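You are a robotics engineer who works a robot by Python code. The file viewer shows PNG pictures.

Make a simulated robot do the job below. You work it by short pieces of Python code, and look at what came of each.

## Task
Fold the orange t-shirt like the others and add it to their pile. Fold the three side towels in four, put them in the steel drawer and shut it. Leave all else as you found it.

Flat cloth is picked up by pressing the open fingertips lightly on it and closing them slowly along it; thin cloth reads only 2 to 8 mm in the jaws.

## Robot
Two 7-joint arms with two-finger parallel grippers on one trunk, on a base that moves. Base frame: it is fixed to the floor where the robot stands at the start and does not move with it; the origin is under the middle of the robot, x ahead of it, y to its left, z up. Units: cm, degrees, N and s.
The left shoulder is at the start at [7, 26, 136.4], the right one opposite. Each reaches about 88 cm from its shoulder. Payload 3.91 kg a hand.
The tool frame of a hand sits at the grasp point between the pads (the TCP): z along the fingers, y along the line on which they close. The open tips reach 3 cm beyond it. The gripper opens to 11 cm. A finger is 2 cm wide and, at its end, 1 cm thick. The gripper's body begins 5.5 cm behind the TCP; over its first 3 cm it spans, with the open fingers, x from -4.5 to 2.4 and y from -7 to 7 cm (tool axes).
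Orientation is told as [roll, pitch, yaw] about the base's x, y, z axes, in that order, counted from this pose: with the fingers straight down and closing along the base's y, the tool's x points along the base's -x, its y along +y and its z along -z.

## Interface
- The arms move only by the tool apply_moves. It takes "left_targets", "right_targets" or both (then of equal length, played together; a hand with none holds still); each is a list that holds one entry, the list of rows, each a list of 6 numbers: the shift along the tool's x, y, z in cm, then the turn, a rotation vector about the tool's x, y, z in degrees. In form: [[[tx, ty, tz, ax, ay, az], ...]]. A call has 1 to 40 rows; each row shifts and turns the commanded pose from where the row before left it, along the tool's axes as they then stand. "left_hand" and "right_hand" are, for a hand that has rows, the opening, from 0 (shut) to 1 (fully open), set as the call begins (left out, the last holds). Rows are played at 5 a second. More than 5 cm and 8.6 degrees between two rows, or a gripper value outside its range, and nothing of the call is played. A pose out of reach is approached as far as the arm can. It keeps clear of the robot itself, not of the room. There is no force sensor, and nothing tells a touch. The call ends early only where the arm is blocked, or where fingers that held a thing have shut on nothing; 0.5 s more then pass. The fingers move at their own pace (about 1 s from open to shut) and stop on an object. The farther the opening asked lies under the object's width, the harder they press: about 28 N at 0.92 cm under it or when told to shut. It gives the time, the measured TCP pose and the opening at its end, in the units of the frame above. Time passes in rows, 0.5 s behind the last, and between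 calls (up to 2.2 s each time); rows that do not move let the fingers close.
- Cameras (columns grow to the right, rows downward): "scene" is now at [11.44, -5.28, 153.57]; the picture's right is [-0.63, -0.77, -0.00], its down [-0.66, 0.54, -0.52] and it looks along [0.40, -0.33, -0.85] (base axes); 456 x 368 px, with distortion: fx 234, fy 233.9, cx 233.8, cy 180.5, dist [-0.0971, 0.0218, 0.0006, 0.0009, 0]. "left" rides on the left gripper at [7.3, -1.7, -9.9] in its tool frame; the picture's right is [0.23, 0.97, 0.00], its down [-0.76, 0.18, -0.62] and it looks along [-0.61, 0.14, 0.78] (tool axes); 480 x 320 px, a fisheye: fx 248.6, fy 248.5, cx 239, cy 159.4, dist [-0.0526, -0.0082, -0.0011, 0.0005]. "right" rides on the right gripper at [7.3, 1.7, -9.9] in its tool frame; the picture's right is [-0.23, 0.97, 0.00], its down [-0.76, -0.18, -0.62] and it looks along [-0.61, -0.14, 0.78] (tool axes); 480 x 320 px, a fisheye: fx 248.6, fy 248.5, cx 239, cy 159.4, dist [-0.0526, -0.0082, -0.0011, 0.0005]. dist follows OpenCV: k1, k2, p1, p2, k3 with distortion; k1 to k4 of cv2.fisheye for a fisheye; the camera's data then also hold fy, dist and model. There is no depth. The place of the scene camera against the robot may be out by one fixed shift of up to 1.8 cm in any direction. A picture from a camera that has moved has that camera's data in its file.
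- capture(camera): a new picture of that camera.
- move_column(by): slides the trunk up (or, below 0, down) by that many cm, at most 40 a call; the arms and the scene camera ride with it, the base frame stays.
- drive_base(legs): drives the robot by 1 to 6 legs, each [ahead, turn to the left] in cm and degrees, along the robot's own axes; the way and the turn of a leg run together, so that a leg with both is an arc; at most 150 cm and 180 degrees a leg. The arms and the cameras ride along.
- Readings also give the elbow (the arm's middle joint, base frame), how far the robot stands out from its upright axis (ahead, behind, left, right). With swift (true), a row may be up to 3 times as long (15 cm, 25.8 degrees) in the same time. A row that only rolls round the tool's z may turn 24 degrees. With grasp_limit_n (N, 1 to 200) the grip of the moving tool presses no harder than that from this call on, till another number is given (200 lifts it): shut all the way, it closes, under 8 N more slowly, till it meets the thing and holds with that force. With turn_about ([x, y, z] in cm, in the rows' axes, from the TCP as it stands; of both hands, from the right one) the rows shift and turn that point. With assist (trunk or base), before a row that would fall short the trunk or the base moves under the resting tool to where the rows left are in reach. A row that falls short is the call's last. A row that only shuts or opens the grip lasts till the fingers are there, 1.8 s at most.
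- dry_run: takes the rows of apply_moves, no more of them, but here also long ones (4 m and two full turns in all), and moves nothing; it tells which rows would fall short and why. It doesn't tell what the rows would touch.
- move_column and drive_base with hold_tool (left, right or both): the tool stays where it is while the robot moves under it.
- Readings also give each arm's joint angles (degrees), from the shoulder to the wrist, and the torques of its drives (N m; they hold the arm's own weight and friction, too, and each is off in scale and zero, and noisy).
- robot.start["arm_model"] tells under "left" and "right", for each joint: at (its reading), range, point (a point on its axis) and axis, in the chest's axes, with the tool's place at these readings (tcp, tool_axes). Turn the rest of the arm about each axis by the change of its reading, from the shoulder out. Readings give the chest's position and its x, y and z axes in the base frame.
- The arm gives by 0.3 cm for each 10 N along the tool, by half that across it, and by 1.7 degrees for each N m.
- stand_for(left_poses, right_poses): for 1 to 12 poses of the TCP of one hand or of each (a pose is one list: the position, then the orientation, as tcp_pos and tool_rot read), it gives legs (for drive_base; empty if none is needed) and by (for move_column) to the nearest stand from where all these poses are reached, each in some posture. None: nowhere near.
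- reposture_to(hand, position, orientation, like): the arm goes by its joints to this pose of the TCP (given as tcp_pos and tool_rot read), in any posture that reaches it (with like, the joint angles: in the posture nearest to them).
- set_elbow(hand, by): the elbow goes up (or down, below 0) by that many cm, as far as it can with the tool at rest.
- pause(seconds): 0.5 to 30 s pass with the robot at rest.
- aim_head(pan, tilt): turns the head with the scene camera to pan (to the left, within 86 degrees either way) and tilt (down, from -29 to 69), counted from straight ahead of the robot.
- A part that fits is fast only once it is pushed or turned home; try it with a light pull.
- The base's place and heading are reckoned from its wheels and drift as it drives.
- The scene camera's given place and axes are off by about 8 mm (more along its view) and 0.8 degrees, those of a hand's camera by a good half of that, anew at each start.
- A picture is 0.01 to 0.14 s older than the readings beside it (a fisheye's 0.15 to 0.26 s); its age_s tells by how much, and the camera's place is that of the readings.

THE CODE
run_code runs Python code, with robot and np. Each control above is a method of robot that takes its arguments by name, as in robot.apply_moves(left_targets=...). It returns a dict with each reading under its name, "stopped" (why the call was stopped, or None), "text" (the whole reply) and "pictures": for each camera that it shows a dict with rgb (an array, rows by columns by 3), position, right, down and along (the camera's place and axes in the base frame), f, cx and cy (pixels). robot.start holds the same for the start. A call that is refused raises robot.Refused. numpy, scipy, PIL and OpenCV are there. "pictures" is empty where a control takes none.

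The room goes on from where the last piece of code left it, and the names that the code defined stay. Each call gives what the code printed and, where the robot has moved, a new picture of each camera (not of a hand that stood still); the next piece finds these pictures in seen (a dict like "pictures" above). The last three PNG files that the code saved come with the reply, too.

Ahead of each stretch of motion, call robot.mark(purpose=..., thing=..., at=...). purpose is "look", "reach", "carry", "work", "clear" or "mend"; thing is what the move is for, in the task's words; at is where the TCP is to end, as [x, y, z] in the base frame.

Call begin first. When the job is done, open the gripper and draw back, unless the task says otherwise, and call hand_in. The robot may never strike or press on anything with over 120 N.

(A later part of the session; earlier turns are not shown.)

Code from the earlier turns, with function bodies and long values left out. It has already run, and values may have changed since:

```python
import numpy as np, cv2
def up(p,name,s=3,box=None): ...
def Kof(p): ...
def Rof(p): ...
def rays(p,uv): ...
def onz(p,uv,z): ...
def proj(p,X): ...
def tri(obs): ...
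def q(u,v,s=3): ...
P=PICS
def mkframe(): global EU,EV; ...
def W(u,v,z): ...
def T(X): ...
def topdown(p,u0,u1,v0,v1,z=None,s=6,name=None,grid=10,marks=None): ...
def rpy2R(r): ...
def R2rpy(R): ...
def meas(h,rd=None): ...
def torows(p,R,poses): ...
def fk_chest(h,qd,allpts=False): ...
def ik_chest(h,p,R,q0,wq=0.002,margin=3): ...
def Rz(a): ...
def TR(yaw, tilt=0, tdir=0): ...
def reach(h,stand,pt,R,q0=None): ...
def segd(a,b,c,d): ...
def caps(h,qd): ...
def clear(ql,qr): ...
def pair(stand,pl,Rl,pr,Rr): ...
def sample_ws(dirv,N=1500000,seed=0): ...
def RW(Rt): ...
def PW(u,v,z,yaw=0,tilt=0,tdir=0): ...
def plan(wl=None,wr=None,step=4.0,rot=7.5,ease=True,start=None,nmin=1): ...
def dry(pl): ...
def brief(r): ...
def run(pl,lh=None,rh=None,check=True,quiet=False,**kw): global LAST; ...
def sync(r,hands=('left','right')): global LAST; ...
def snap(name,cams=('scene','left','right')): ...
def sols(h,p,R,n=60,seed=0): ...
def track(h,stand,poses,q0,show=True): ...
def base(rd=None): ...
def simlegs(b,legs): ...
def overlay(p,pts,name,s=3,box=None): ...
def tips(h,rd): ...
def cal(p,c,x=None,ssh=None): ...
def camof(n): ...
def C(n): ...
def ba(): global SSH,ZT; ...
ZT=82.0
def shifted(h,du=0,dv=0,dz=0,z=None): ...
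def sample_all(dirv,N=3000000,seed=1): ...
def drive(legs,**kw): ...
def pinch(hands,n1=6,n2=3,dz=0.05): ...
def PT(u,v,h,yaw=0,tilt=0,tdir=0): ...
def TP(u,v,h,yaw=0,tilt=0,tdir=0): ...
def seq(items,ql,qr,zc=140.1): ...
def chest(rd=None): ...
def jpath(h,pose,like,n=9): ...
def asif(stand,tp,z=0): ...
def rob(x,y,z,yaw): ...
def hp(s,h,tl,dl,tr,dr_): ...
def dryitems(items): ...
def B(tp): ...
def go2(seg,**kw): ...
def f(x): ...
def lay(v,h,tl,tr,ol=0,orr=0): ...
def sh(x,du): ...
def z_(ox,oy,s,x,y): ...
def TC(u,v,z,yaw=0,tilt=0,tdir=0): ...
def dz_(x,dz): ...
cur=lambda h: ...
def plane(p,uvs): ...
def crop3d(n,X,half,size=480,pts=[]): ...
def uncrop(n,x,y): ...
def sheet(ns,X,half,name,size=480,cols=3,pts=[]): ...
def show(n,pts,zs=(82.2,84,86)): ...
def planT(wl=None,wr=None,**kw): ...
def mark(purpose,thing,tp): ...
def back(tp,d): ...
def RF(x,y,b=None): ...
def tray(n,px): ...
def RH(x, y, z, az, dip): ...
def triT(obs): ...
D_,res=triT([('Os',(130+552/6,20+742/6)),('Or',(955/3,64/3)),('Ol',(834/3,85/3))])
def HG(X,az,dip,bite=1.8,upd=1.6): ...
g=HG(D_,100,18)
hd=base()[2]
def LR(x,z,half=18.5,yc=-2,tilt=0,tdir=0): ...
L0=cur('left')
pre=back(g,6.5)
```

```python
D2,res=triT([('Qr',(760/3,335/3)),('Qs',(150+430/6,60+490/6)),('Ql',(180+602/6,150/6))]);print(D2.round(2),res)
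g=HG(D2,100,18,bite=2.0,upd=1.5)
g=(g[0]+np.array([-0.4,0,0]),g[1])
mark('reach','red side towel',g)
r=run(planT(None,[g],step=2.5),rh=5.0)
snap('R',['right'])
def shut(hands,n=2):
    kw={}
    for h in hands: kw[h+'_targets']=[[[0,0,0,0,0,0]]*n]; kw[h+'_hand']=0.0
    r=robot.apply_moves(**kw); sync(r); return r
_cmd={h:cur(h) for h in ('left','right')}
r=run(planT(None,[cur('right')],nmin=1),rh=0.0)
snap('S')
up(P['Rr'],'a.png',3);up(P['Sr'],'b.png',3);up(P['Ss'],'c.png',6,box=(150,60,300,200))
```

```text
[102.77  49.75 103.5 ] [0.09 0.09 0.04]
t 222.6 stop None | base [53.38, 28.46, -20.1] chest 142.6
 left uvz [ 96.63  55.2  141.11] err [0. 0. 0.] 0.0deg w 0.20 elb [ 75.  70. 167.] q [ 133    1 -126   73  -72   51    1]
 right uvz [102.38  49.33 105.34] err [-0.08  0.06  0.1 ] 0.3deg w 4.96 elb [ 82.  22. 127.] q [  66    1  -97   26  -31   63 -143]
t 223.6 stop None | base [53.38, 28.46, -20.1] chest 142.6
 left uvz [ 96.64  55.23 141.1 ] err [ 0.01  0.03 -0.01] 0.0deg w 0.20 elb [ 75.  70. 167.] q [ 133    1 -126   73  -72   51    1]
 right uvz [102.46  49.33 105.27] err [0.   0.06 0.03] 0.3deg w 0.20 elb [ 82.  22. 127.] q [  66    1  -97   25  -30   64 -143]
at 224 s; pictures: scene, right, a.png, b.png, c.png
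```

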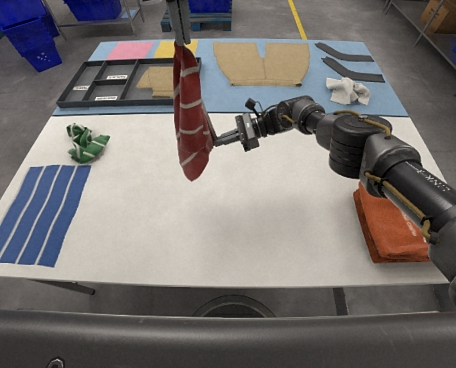

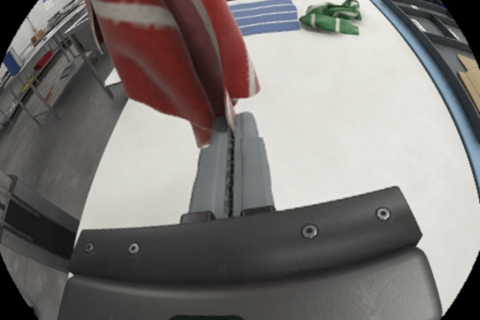

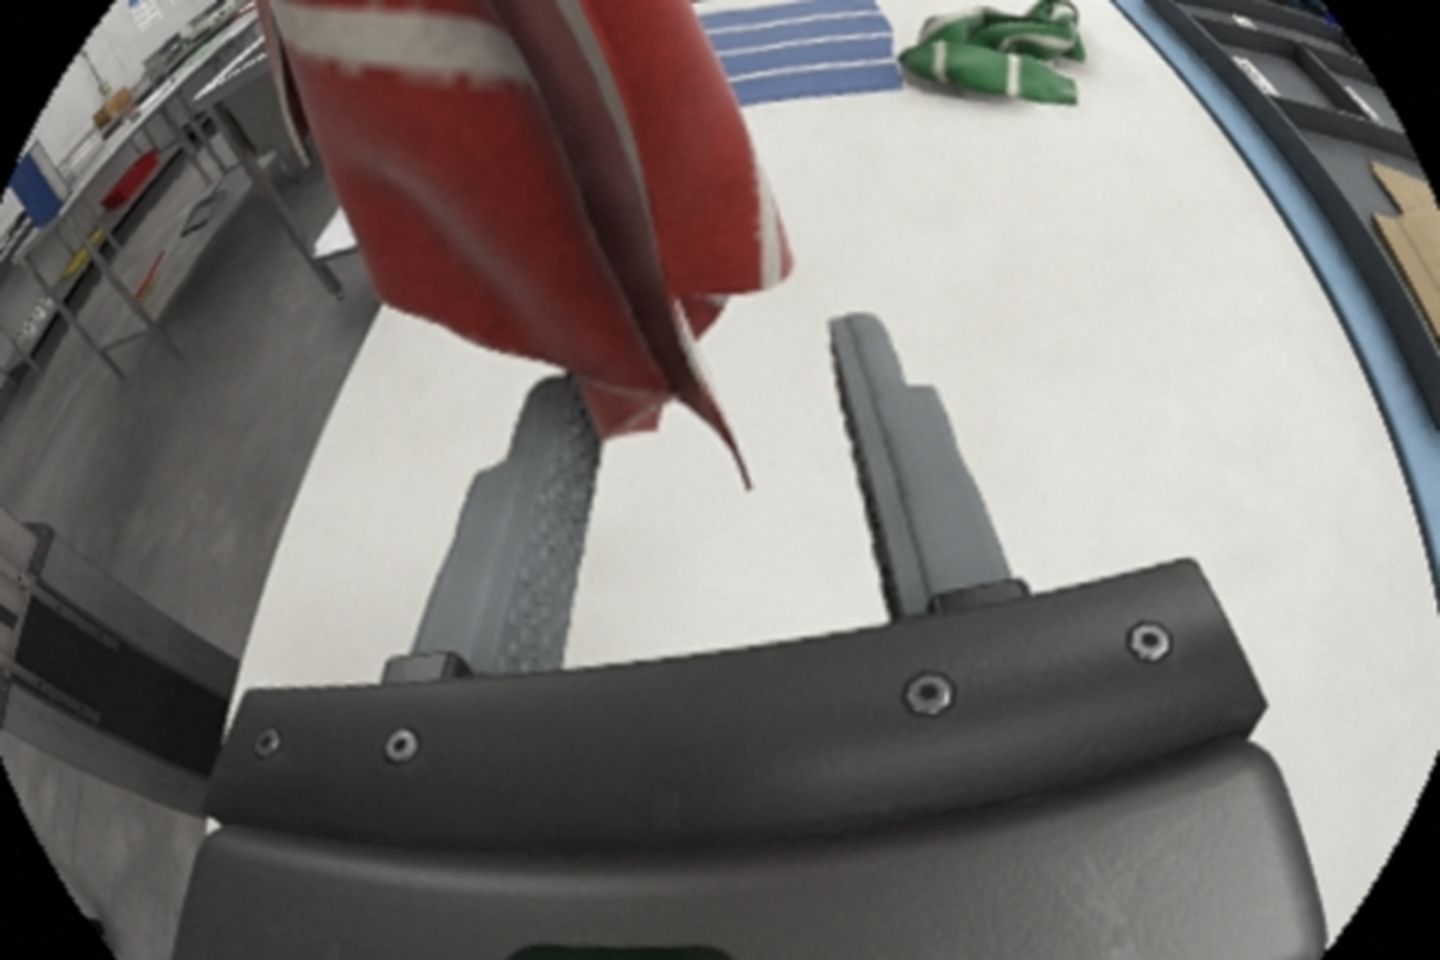

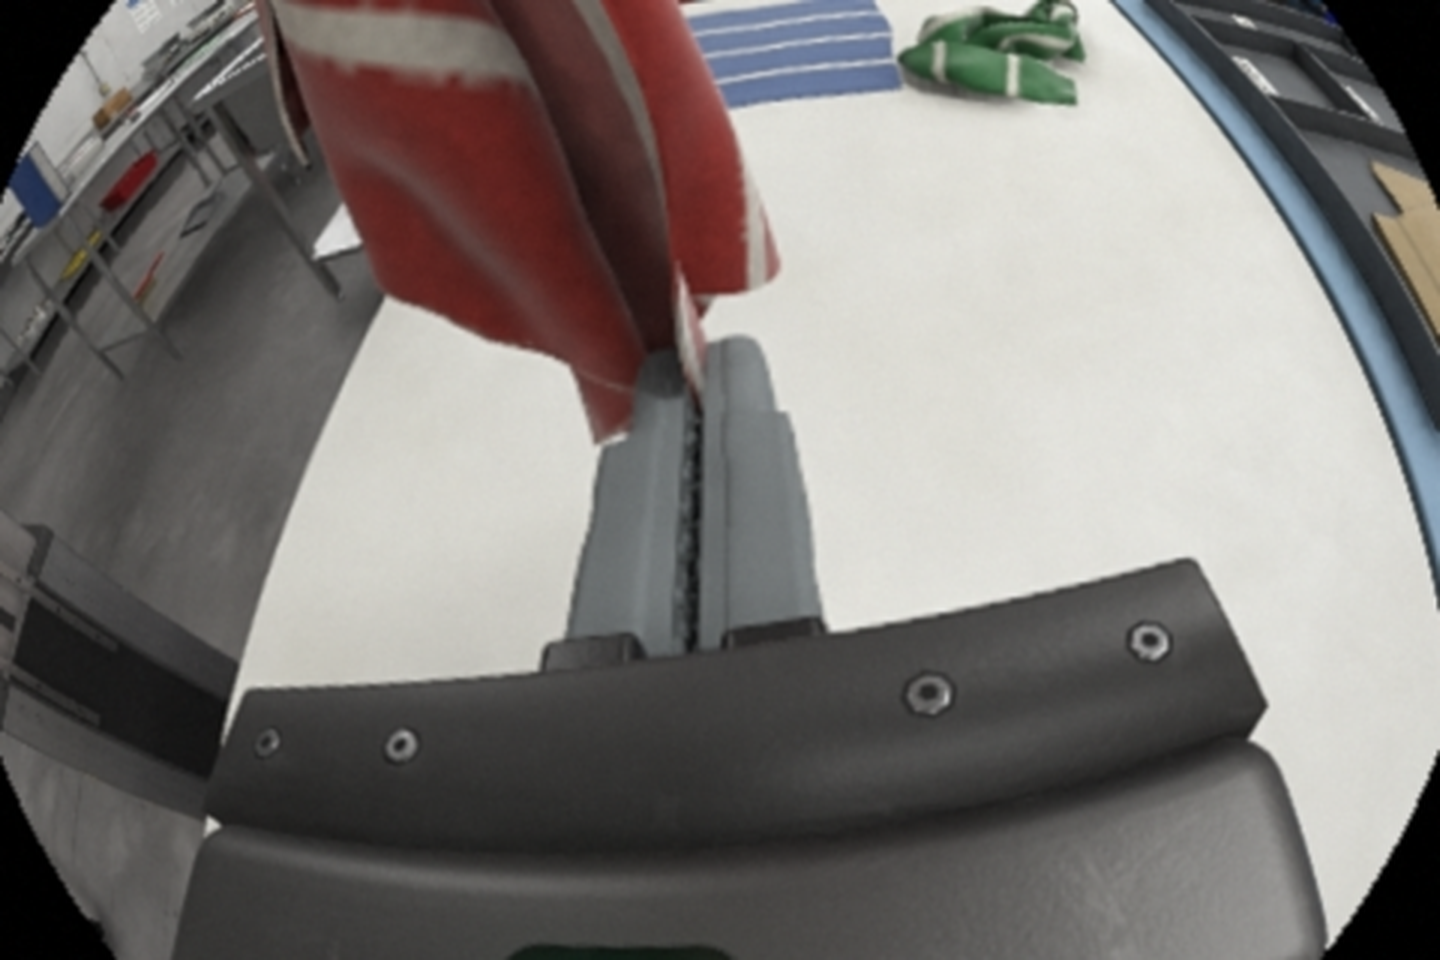

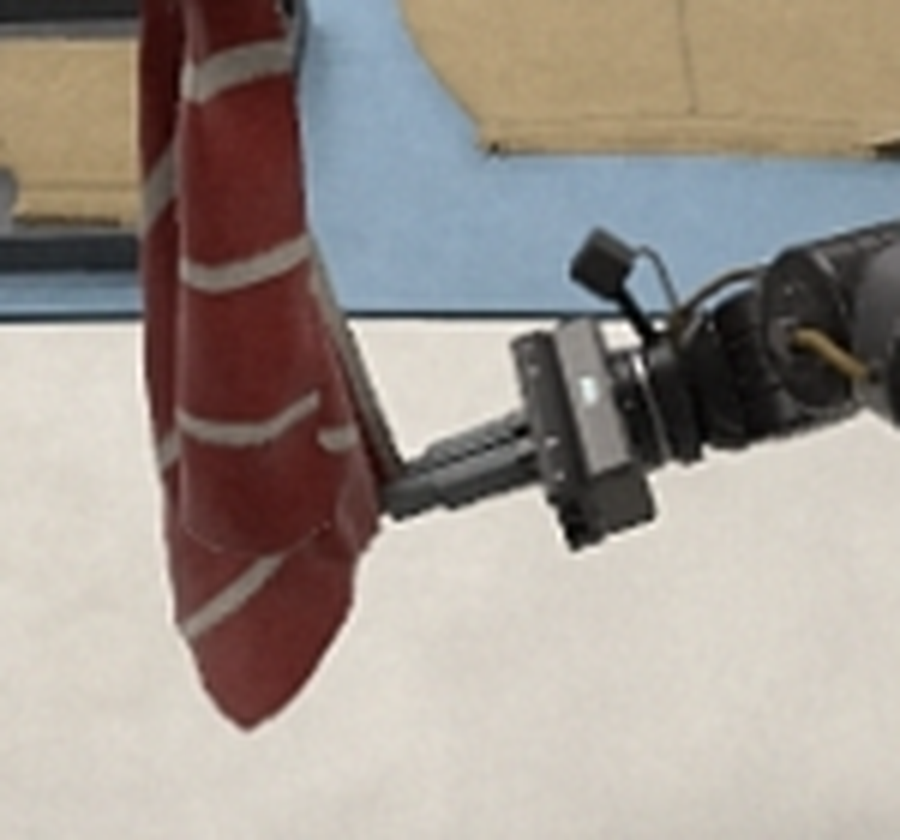

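```python
def tipP(x,y,z,yaw,tilt=0,tdir=0):
    u,v=RF(x,y); hd=base()[2]
    return TP(u,v,z-ZT,yaw+hd,tilt,tdir+hd)
def LR(x,z,half=18.5,yc=-2,ol=14,orr=6,fw=0):
    out=[]
    for s,yaw,o in ((1,90,ol),(-1,270,orr)):
        a=np.array([fw,s*o]);t=np.linalg.norm(a);d=np.degrees(np.arctan2(a[1],a[0]))
        out.append(tipP(x,yc+s*half,z,yaw,t,d))
    return tuple(out)
a=LR(58,124,half=17.5)
pl=planT([a[0]],[a[1]],step=2.5,rot=6)
print(dry(pl))
mark('work','red side towel',a[1])
r=run(pl)
snap('T')
up(P['Ts'],'a.png',3);up(P['Tl'],'b.png',2);up(P['Tr'],'c.png',2)
```

```text
every row is in reach
t 230.8 stop None | base [53.38, 28.46, -20.1] chest 142.5
 left uvz [ 97.6   61.   126.92] err [-0.01 -0.04  0.01] 0.4deg w 0.20 elb [ 79.  70. 161.] q [ 122    0 -134   82  -68   35 -108]
 right uvz [ 97.96  27.04 126.93] err [-0.06 -0.04 -0.05] 0.2deg w 0.20 elb [ 81.  13. 159.] q [ 119   14 -124   86  -72   28 -113]
at 231 s; pictures: scene, right, left, a.png, b.png, c.png
```

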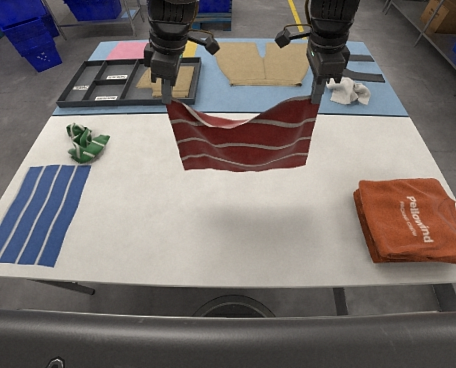

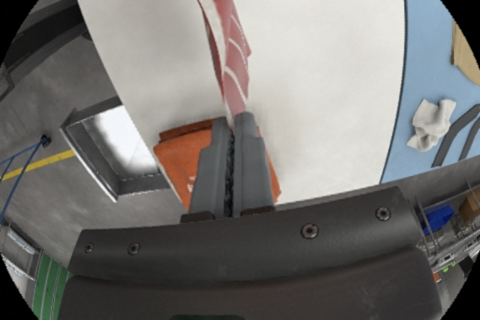

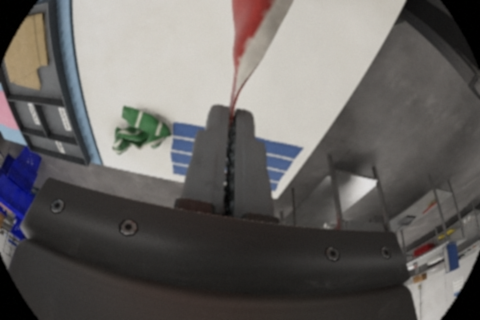

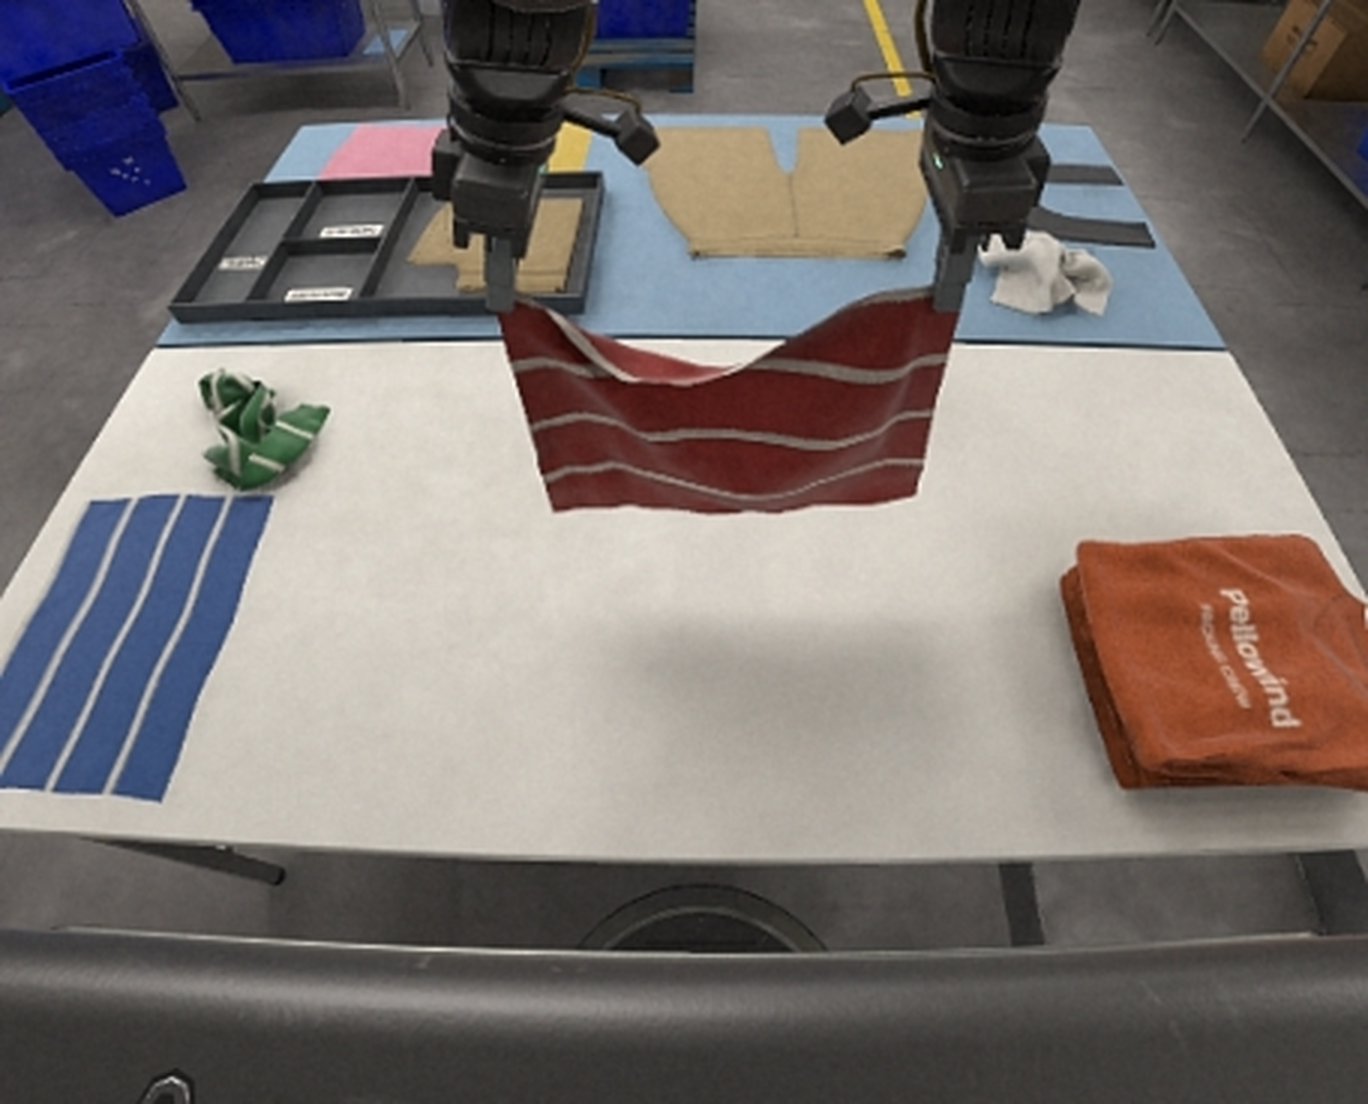

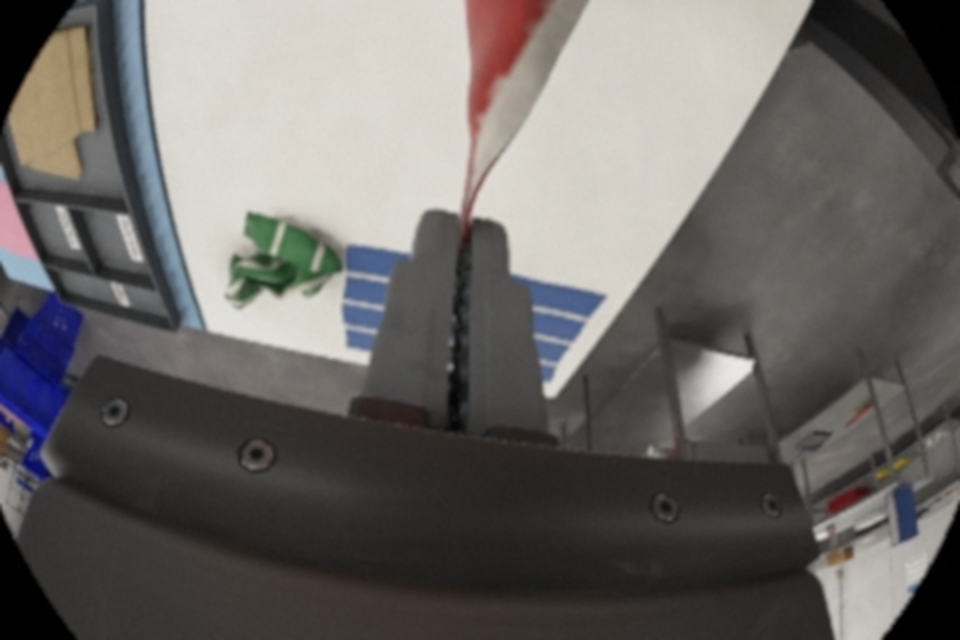

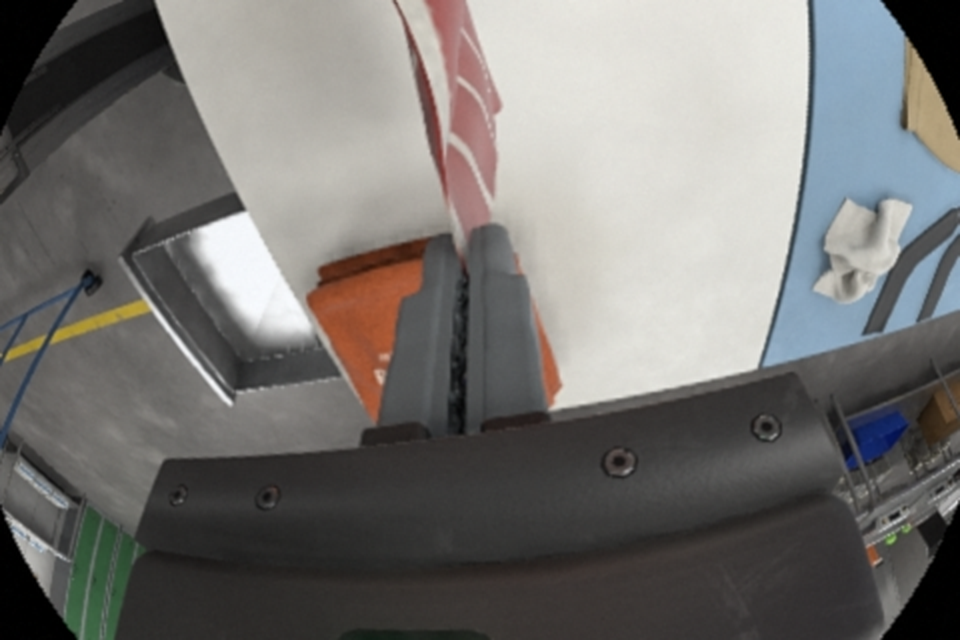

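```python
a=LR(57,124,half=19.2,ol=10,orr=5)
mark('work','red side towel',a[1])
r=run(planT([a[0]],[a[1]],step=1.2,rot=3))
r=robot.move_column(by=-12); sync(r)
snap('U')
up(P['Us'],'a.png',3)
print(cur('left')[0],cur('right')[0])
```

```text
t 231.9 stop None | base [53.38, 28.46, -20.1] chest 142.5
 left uvz [ 96.58  62.89 126.97] err [-0.   -0.05  0.02] 0.4deg w 0.20 elb [ 79.  74. 162.] q [ 123    7 -131   88  -66   32 -106]
 right uvz [ 97.01  25.31 126.9 ] err [-0.04 -0.01 -0.09] 0.1deg w 0.20 elb [ 80.  11. 159.] q [ 120   17 -123   90  -72   26 -112]
t 233.9 stop None | base [53.38, 28.46, -20.1] chest 130.6
 left uvz [ 96.55  62.93 115.01] err [0. 0. 0.] 0.0deg w 0.20 elb [ 79.  74. 150.] q [ 123    7 -131   88  -66   31 -106]
 right uvz [ 96.91  25.28 115.02] err [0. 0. 0.] 0.0deg w 0.20 elb [ 80.  11. 147.] q [ 120   18 -123   90  -72   26 -112]
[ 96.55  62.93 115.01] [ 96.91  25.28 115.02]
at 234 s; pictures: scene, right, left, a.png
```

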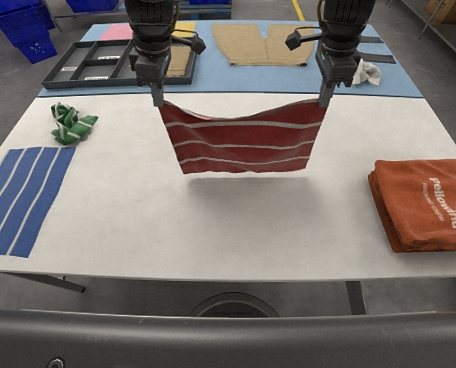

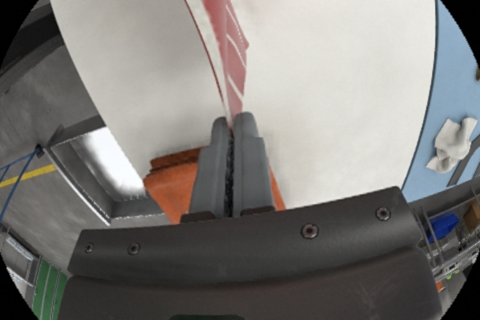

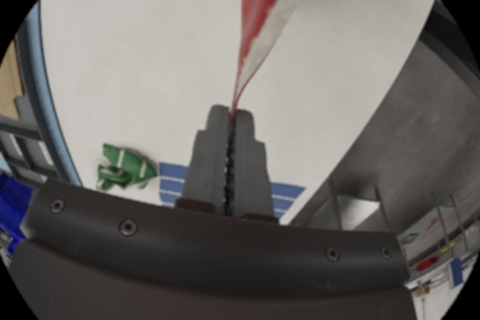

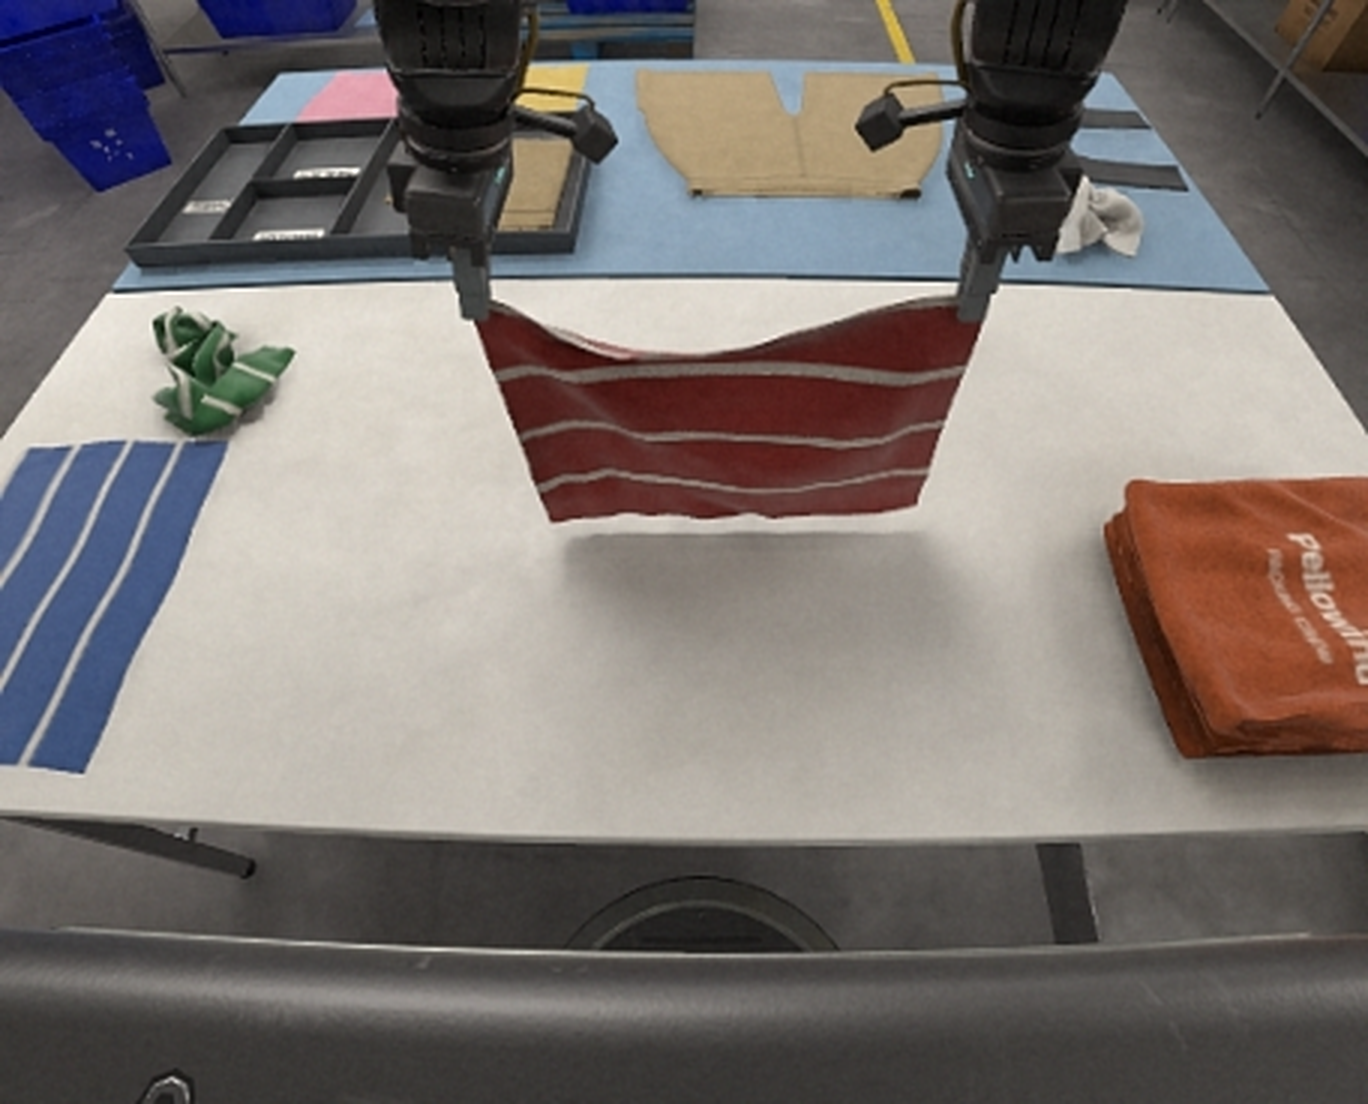

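```python
ws=[LR(56,109.3,half=19.6,ol=8,orr=4),LR(31.5,94.2,half=19.6,ol=4,orr=2,fw=12)]
fin=[LR(38,95.2,half=19.6,ol=3,orr=2,fw=-5),LR(50,83.4,half=19.6,ol=2,orr=1,fw=-25)]
print(dry(planT([w[0] for w in ws+fin],[w[1] for w in ws+fin],step=4)))
pl=planT([w[0] for w in ws],[w[1] for w in ws],step=2.0)
mark('work','red side towel',ws[-1][1])
r=run(pl)
snap('V')
up(P['Vs'],'a.png',3);topdown(C('Vs'),64,104,14,74,s=16,name='b.png',grid=5)
```

```text
left hand would fall short: row 9 (row 9: joint 3, 4 at its end (1 is at the shoulder); short by 1.4 cm and 1.0 degrees; another posture of the arm reaches the last pose; with assist the robot looks for a place from which the rows are in reach)
right hand would fall short: row 8, 9 (row 8: joint 3, 4 at its end (1 is at the shoulder); short by 1.2 cm and 1.0 degrees; another posture of the arm reaches the last pose; with assist the robot looks for a place from which the rows are in reach)
Traceback (most recent call last):
  File "code104", line 7, in <module>
    r=run(pl)
  File "code12", line 42, in run
    if 'every row is in reach' not in t: raise RuntimeError(t)
                                         ^^^^^^^^^^^^^^^^^^^^^
RuntimeError: left hand would fall short: row 18, 19 (row 18: joint 3, 4 at its end (1 is at the shoulder); short by 0.9 cm and 0.0 degrees; the last pose is in reach with the trunk moved by 5.0 cm; with assist the robot looks for a place from which the rows are in reach)
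right hand would fall short: row 17, 18, 19 (row 17: joint 4 at its end (1 is at the shoulder); short by 0.7 cm and 0.0 degrees; the last pose is in reach with the trunk moved by 5.0 cm; with assist the robot looks for a place from which the rows are in reach)
at 235 s; pictures: scene
```

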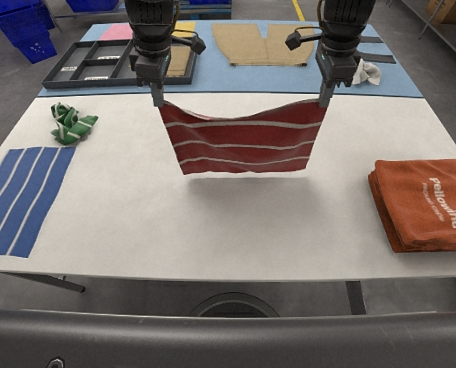

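```python
ws=[LR(56,109.3,half=19.6,ol=8,orr=4),LR(32,94.0,half=19.6,ol=4,orr=2,fw=0)]
print(dry(planT([w[0] for w in ws+fin],[w[1] for w in ws+fin],step=4)))
pl=planT([w[0] for w in ws],[w[1] for w in ws],step=2.0)
mark('work','red side towel',ws[-1][1])
r=run(pl)
snap('V')
up(P['Vs'],'a.png',3);topdown(C('Vs'),64,104,14,74,s=16,name='b.png',grid=5)
```

```text
every row is in reach
t 238.7 stop None | base [53.38, 28.46, -20.1] chest 130.5
 left uvz [71.57 63.28 97.03] err [-0.01 -0.06  0.04] 0.3deg w 0.20 elb [ 83.  77. 136.] q [ 102   11 -128  140  -61  -15  -60]
 right uvz [72.14 24.47 96.93] err [ 0.09  0.01 -0.07] 0.4deg w 0.20 elb [ 83.   7. 134.] q [  99   23 -126  142  -64  -18  -68]
at 239 s; pictures: scene, right, left, a.png, b.png
```

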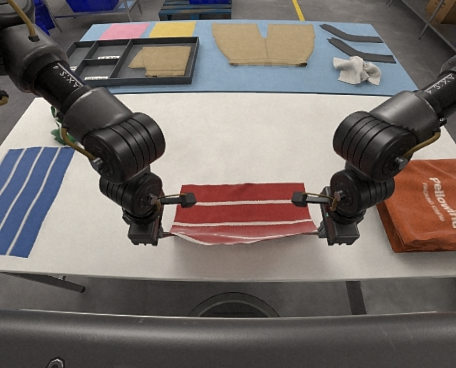

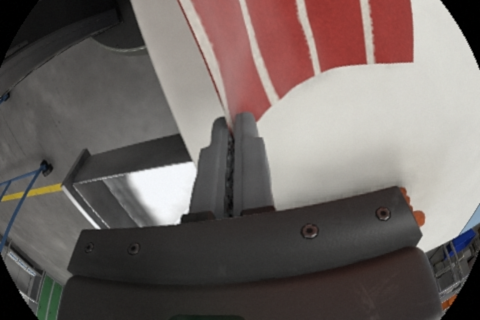

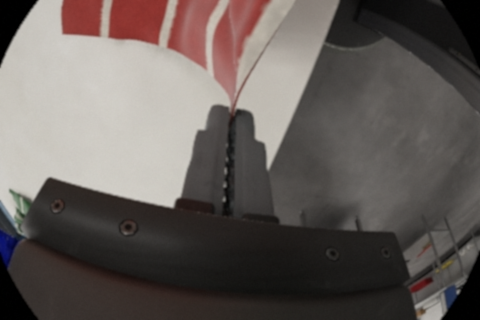

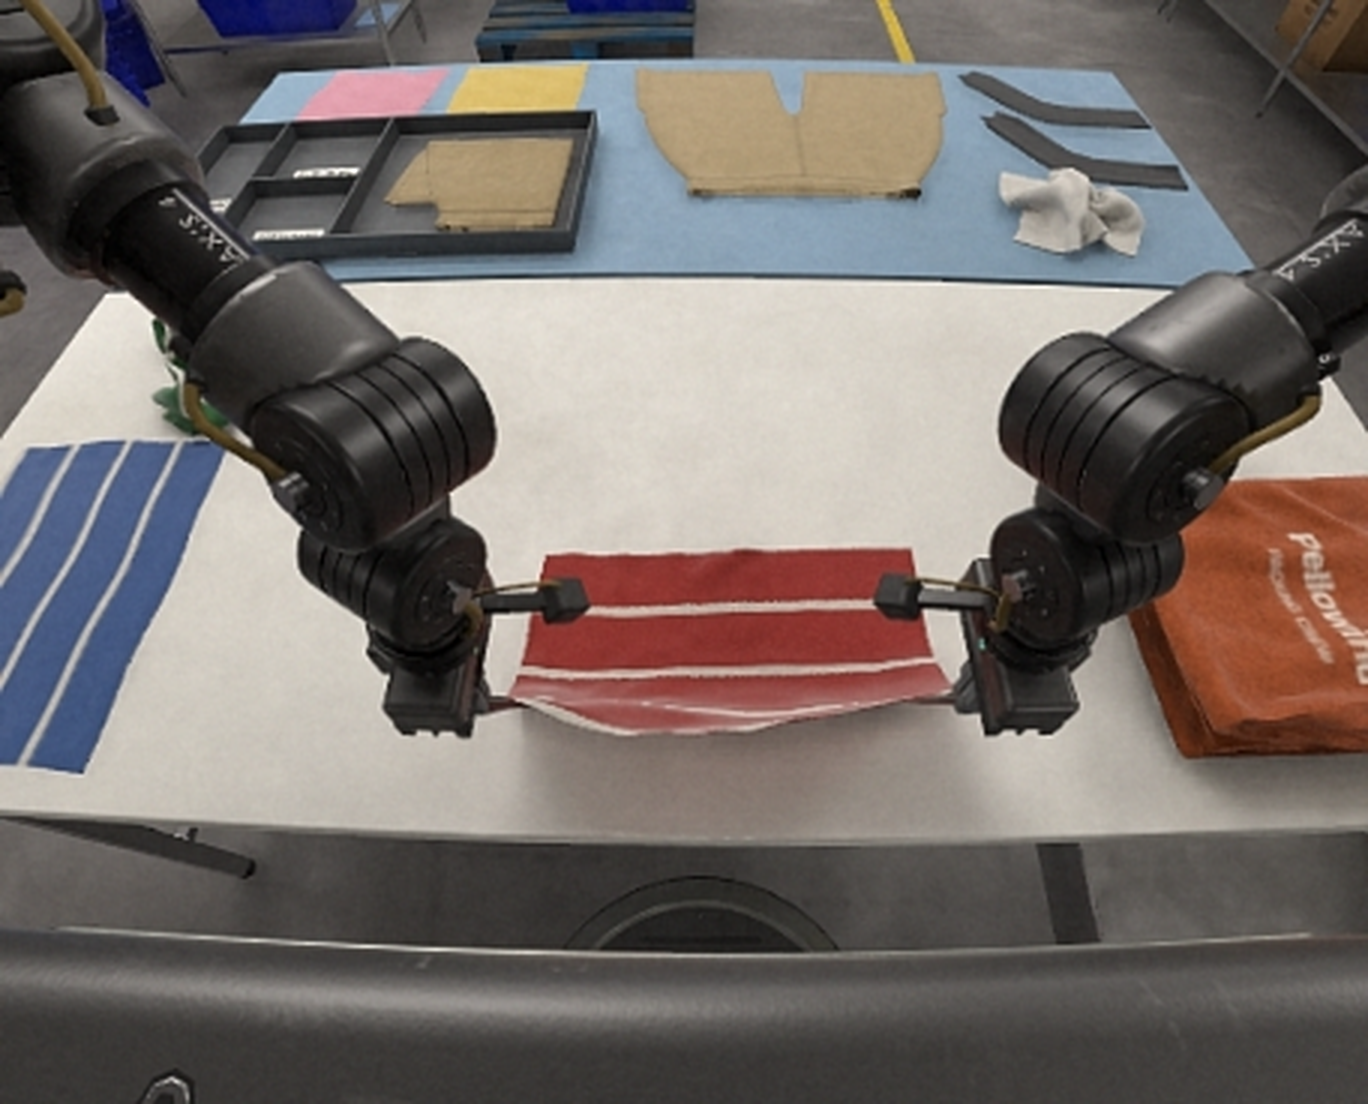

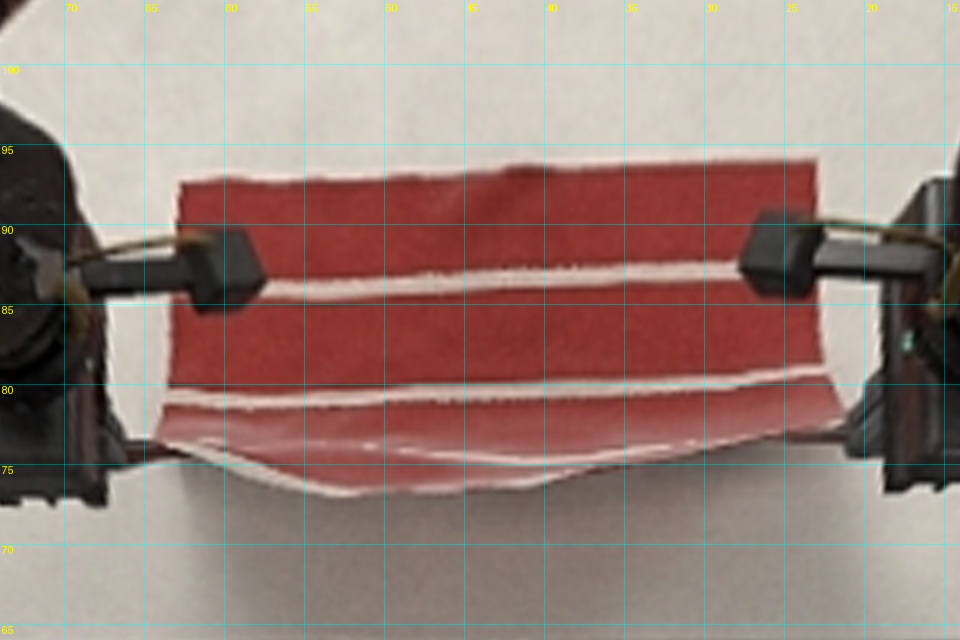

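```python
def gz(n,px,z=82.2):
    o,d=tray(n,px); return o+d*(z-o[2])/d[2]
up(P['Vl'],'a.png',8,box=(40,0,260,130));up(P['Vr'],'b.png',8,box=(210,0,430,140))
print(gz('Vl',(62.5,33)).round(2),gz('Vr',(413.5,62)).round(2))
print(gz('Vl',(105,37)).round(2),gz('Vl',(164,46)).round(2),gz('Vr',(370,64)).round(2),gz('Vr',(317,72)).round(2))
```

```text
[92.09 62.91 82.2 ] [93.6  22.78 82.2 ]
[85.66 63.47 82.2 ] [78.71 63.94 82.2 ] [86.79 22.68 82.2 ] [80.22 22.31 82.2 ]
at 239 s; pictures: a.png, b.png
```

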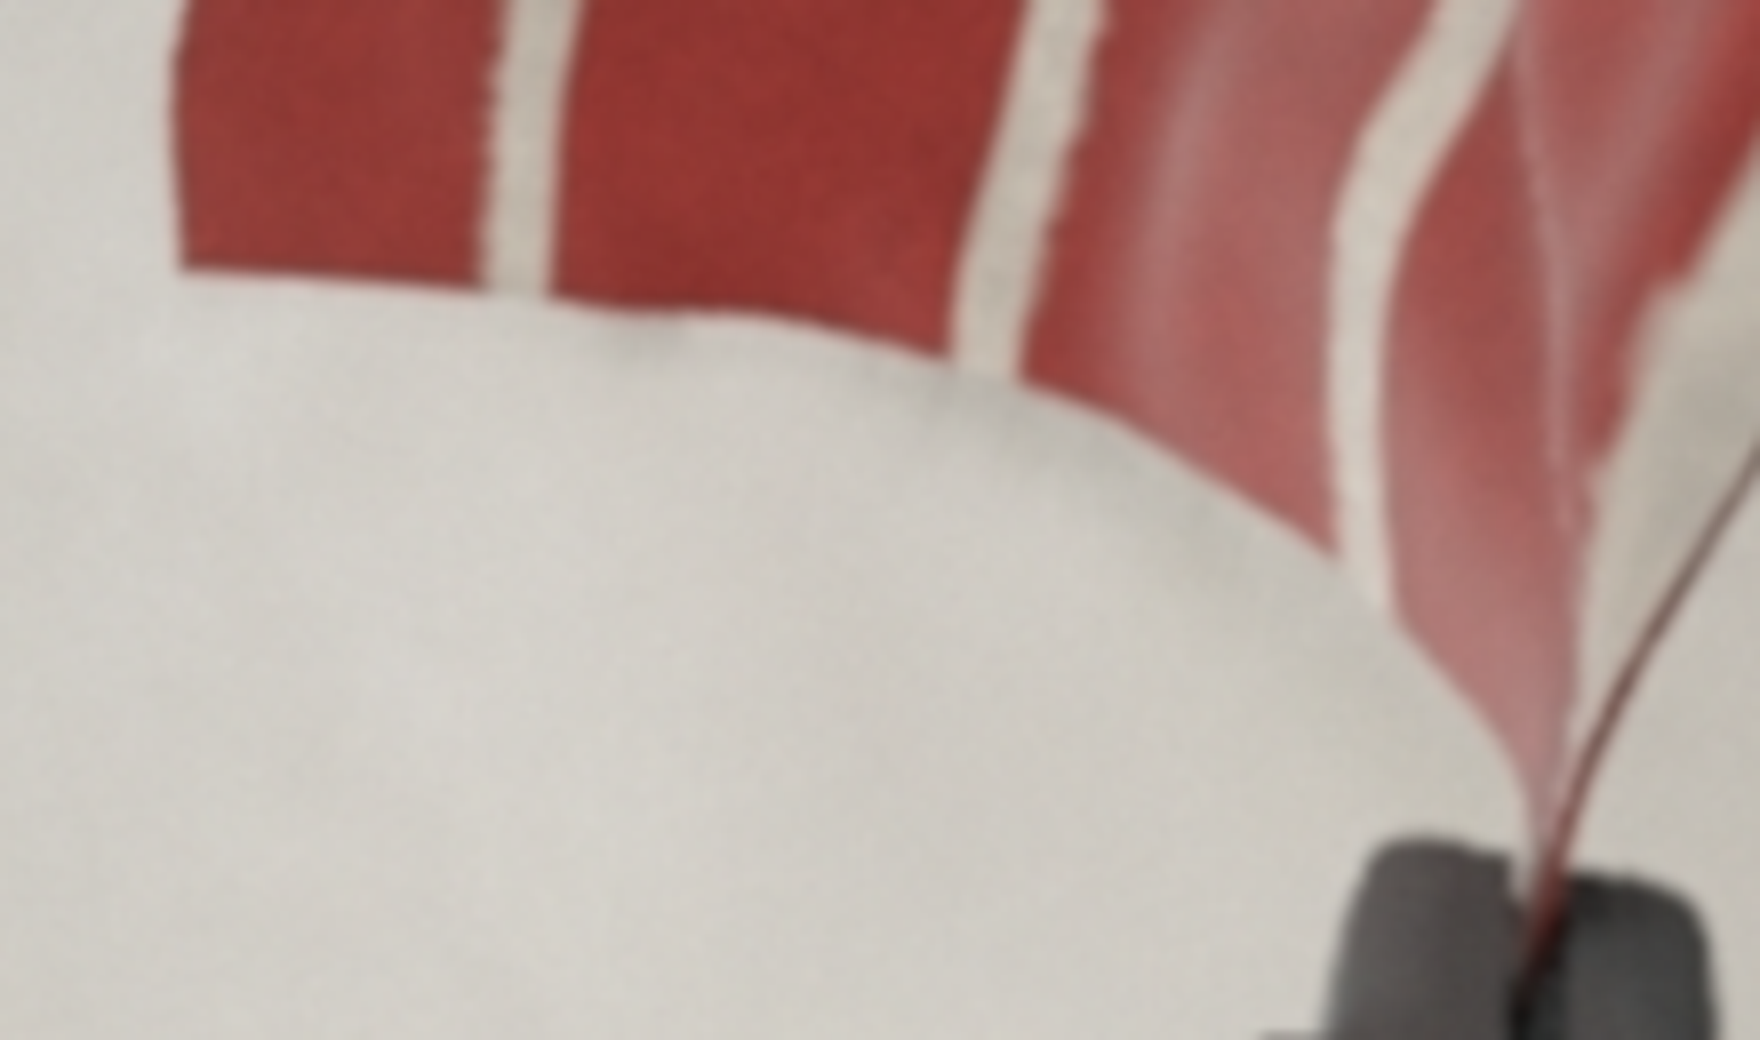

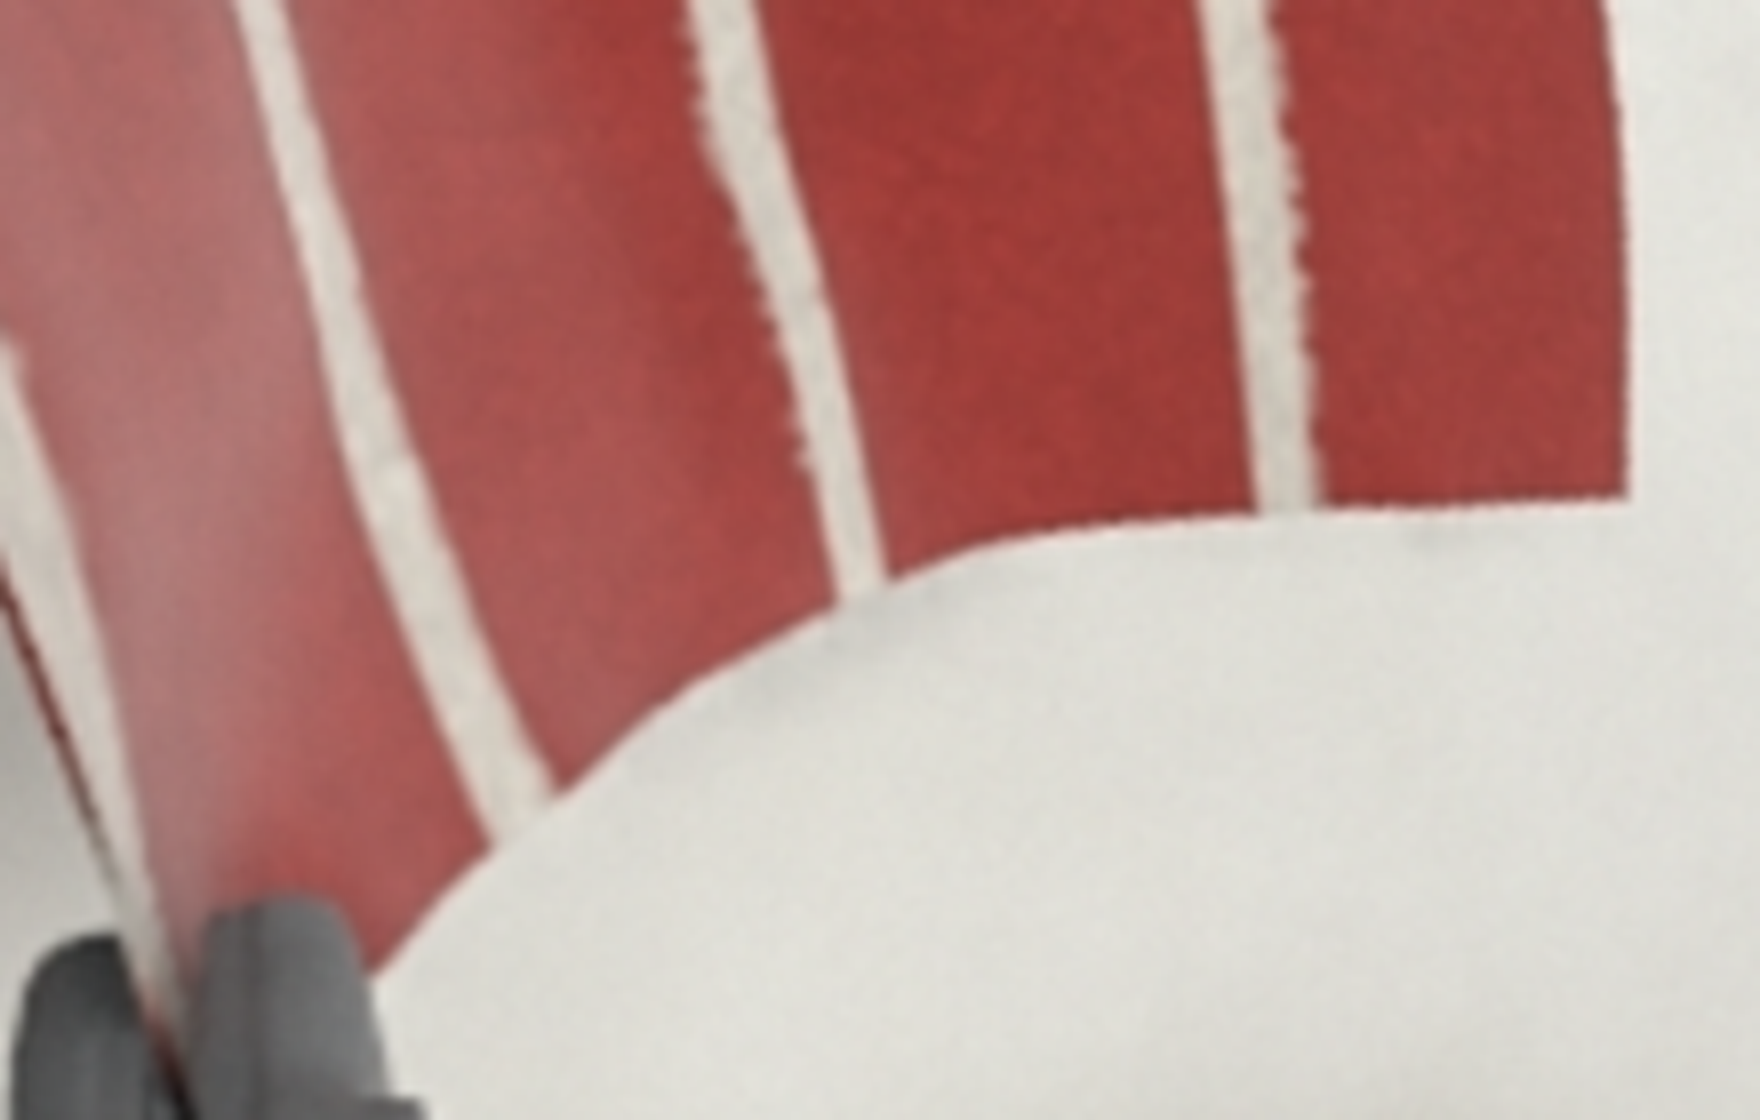

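```python
yw=2.0
def pair(ul,vl,ur,vr,h,tilt,tdir,yw=0):
    return TP(ul,vl,h,90+yw,tilt,tdir+yw),TP(ur,vr,h,270+yw,tilt,tdir+yw)
ws=[pair(79,63.3,80,23.8,12.2,8,180,yw),pair(88.5,63.2,89.3,23.6,4.5,28,180,yw),pair(91.3,63.2,92.0,23.6,1.3,30,180,yw)]
pl=planT([w[0] for w in ws],[w[1] for w in ws],step=1.8)
print(dry(pl))
mark('work','red side towel',ws[-1][1])
r=run(pl)
snap('W')
up(P['Ws'],'a.png',3);topdown(C('Ws'),64,104,14,74,s=16,name='b.png',grid=5)
from PIL import Image
def side(names,file,s=2):
    ims=[Image.fromarray(np.array(P[n]['rgb']).astype(np.uint8)) for n in names]
    ims=[i.resize((i.width*s,i.height*s),Image.BICUBIC) for i in ims]
    o=Image.new('RGB',(sum(i.width for i in ims),max(i.height for i in ims)));x=0
    for i in ims:o.paste(i,(x,0));x+=i.width
    o.save(file)
side(['Wl','Wr'],'c.png')
```

```text
every row is in reach
t 242.9 stop None | base [53.38, 28.46, -20.1] chest 130.6
 left uvz [92.72 63.2  85.81] err [-0.08 -0.05 -0.09] 0.3deg w 0.20 elb [ 83.  67. 122.] q [  80   -4 -145   39  -66   56 -133]
 right uvz [93.52 23.72 85.82] err [ 0.02  0.06 -0.08] 0.2deg w 0.20 elb [ 84.  22. 122.] q [  80    0 -146   40  -66   55 -140]
at 243 s; pictures: scene, right, left, a.png, b.png, c.png
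```

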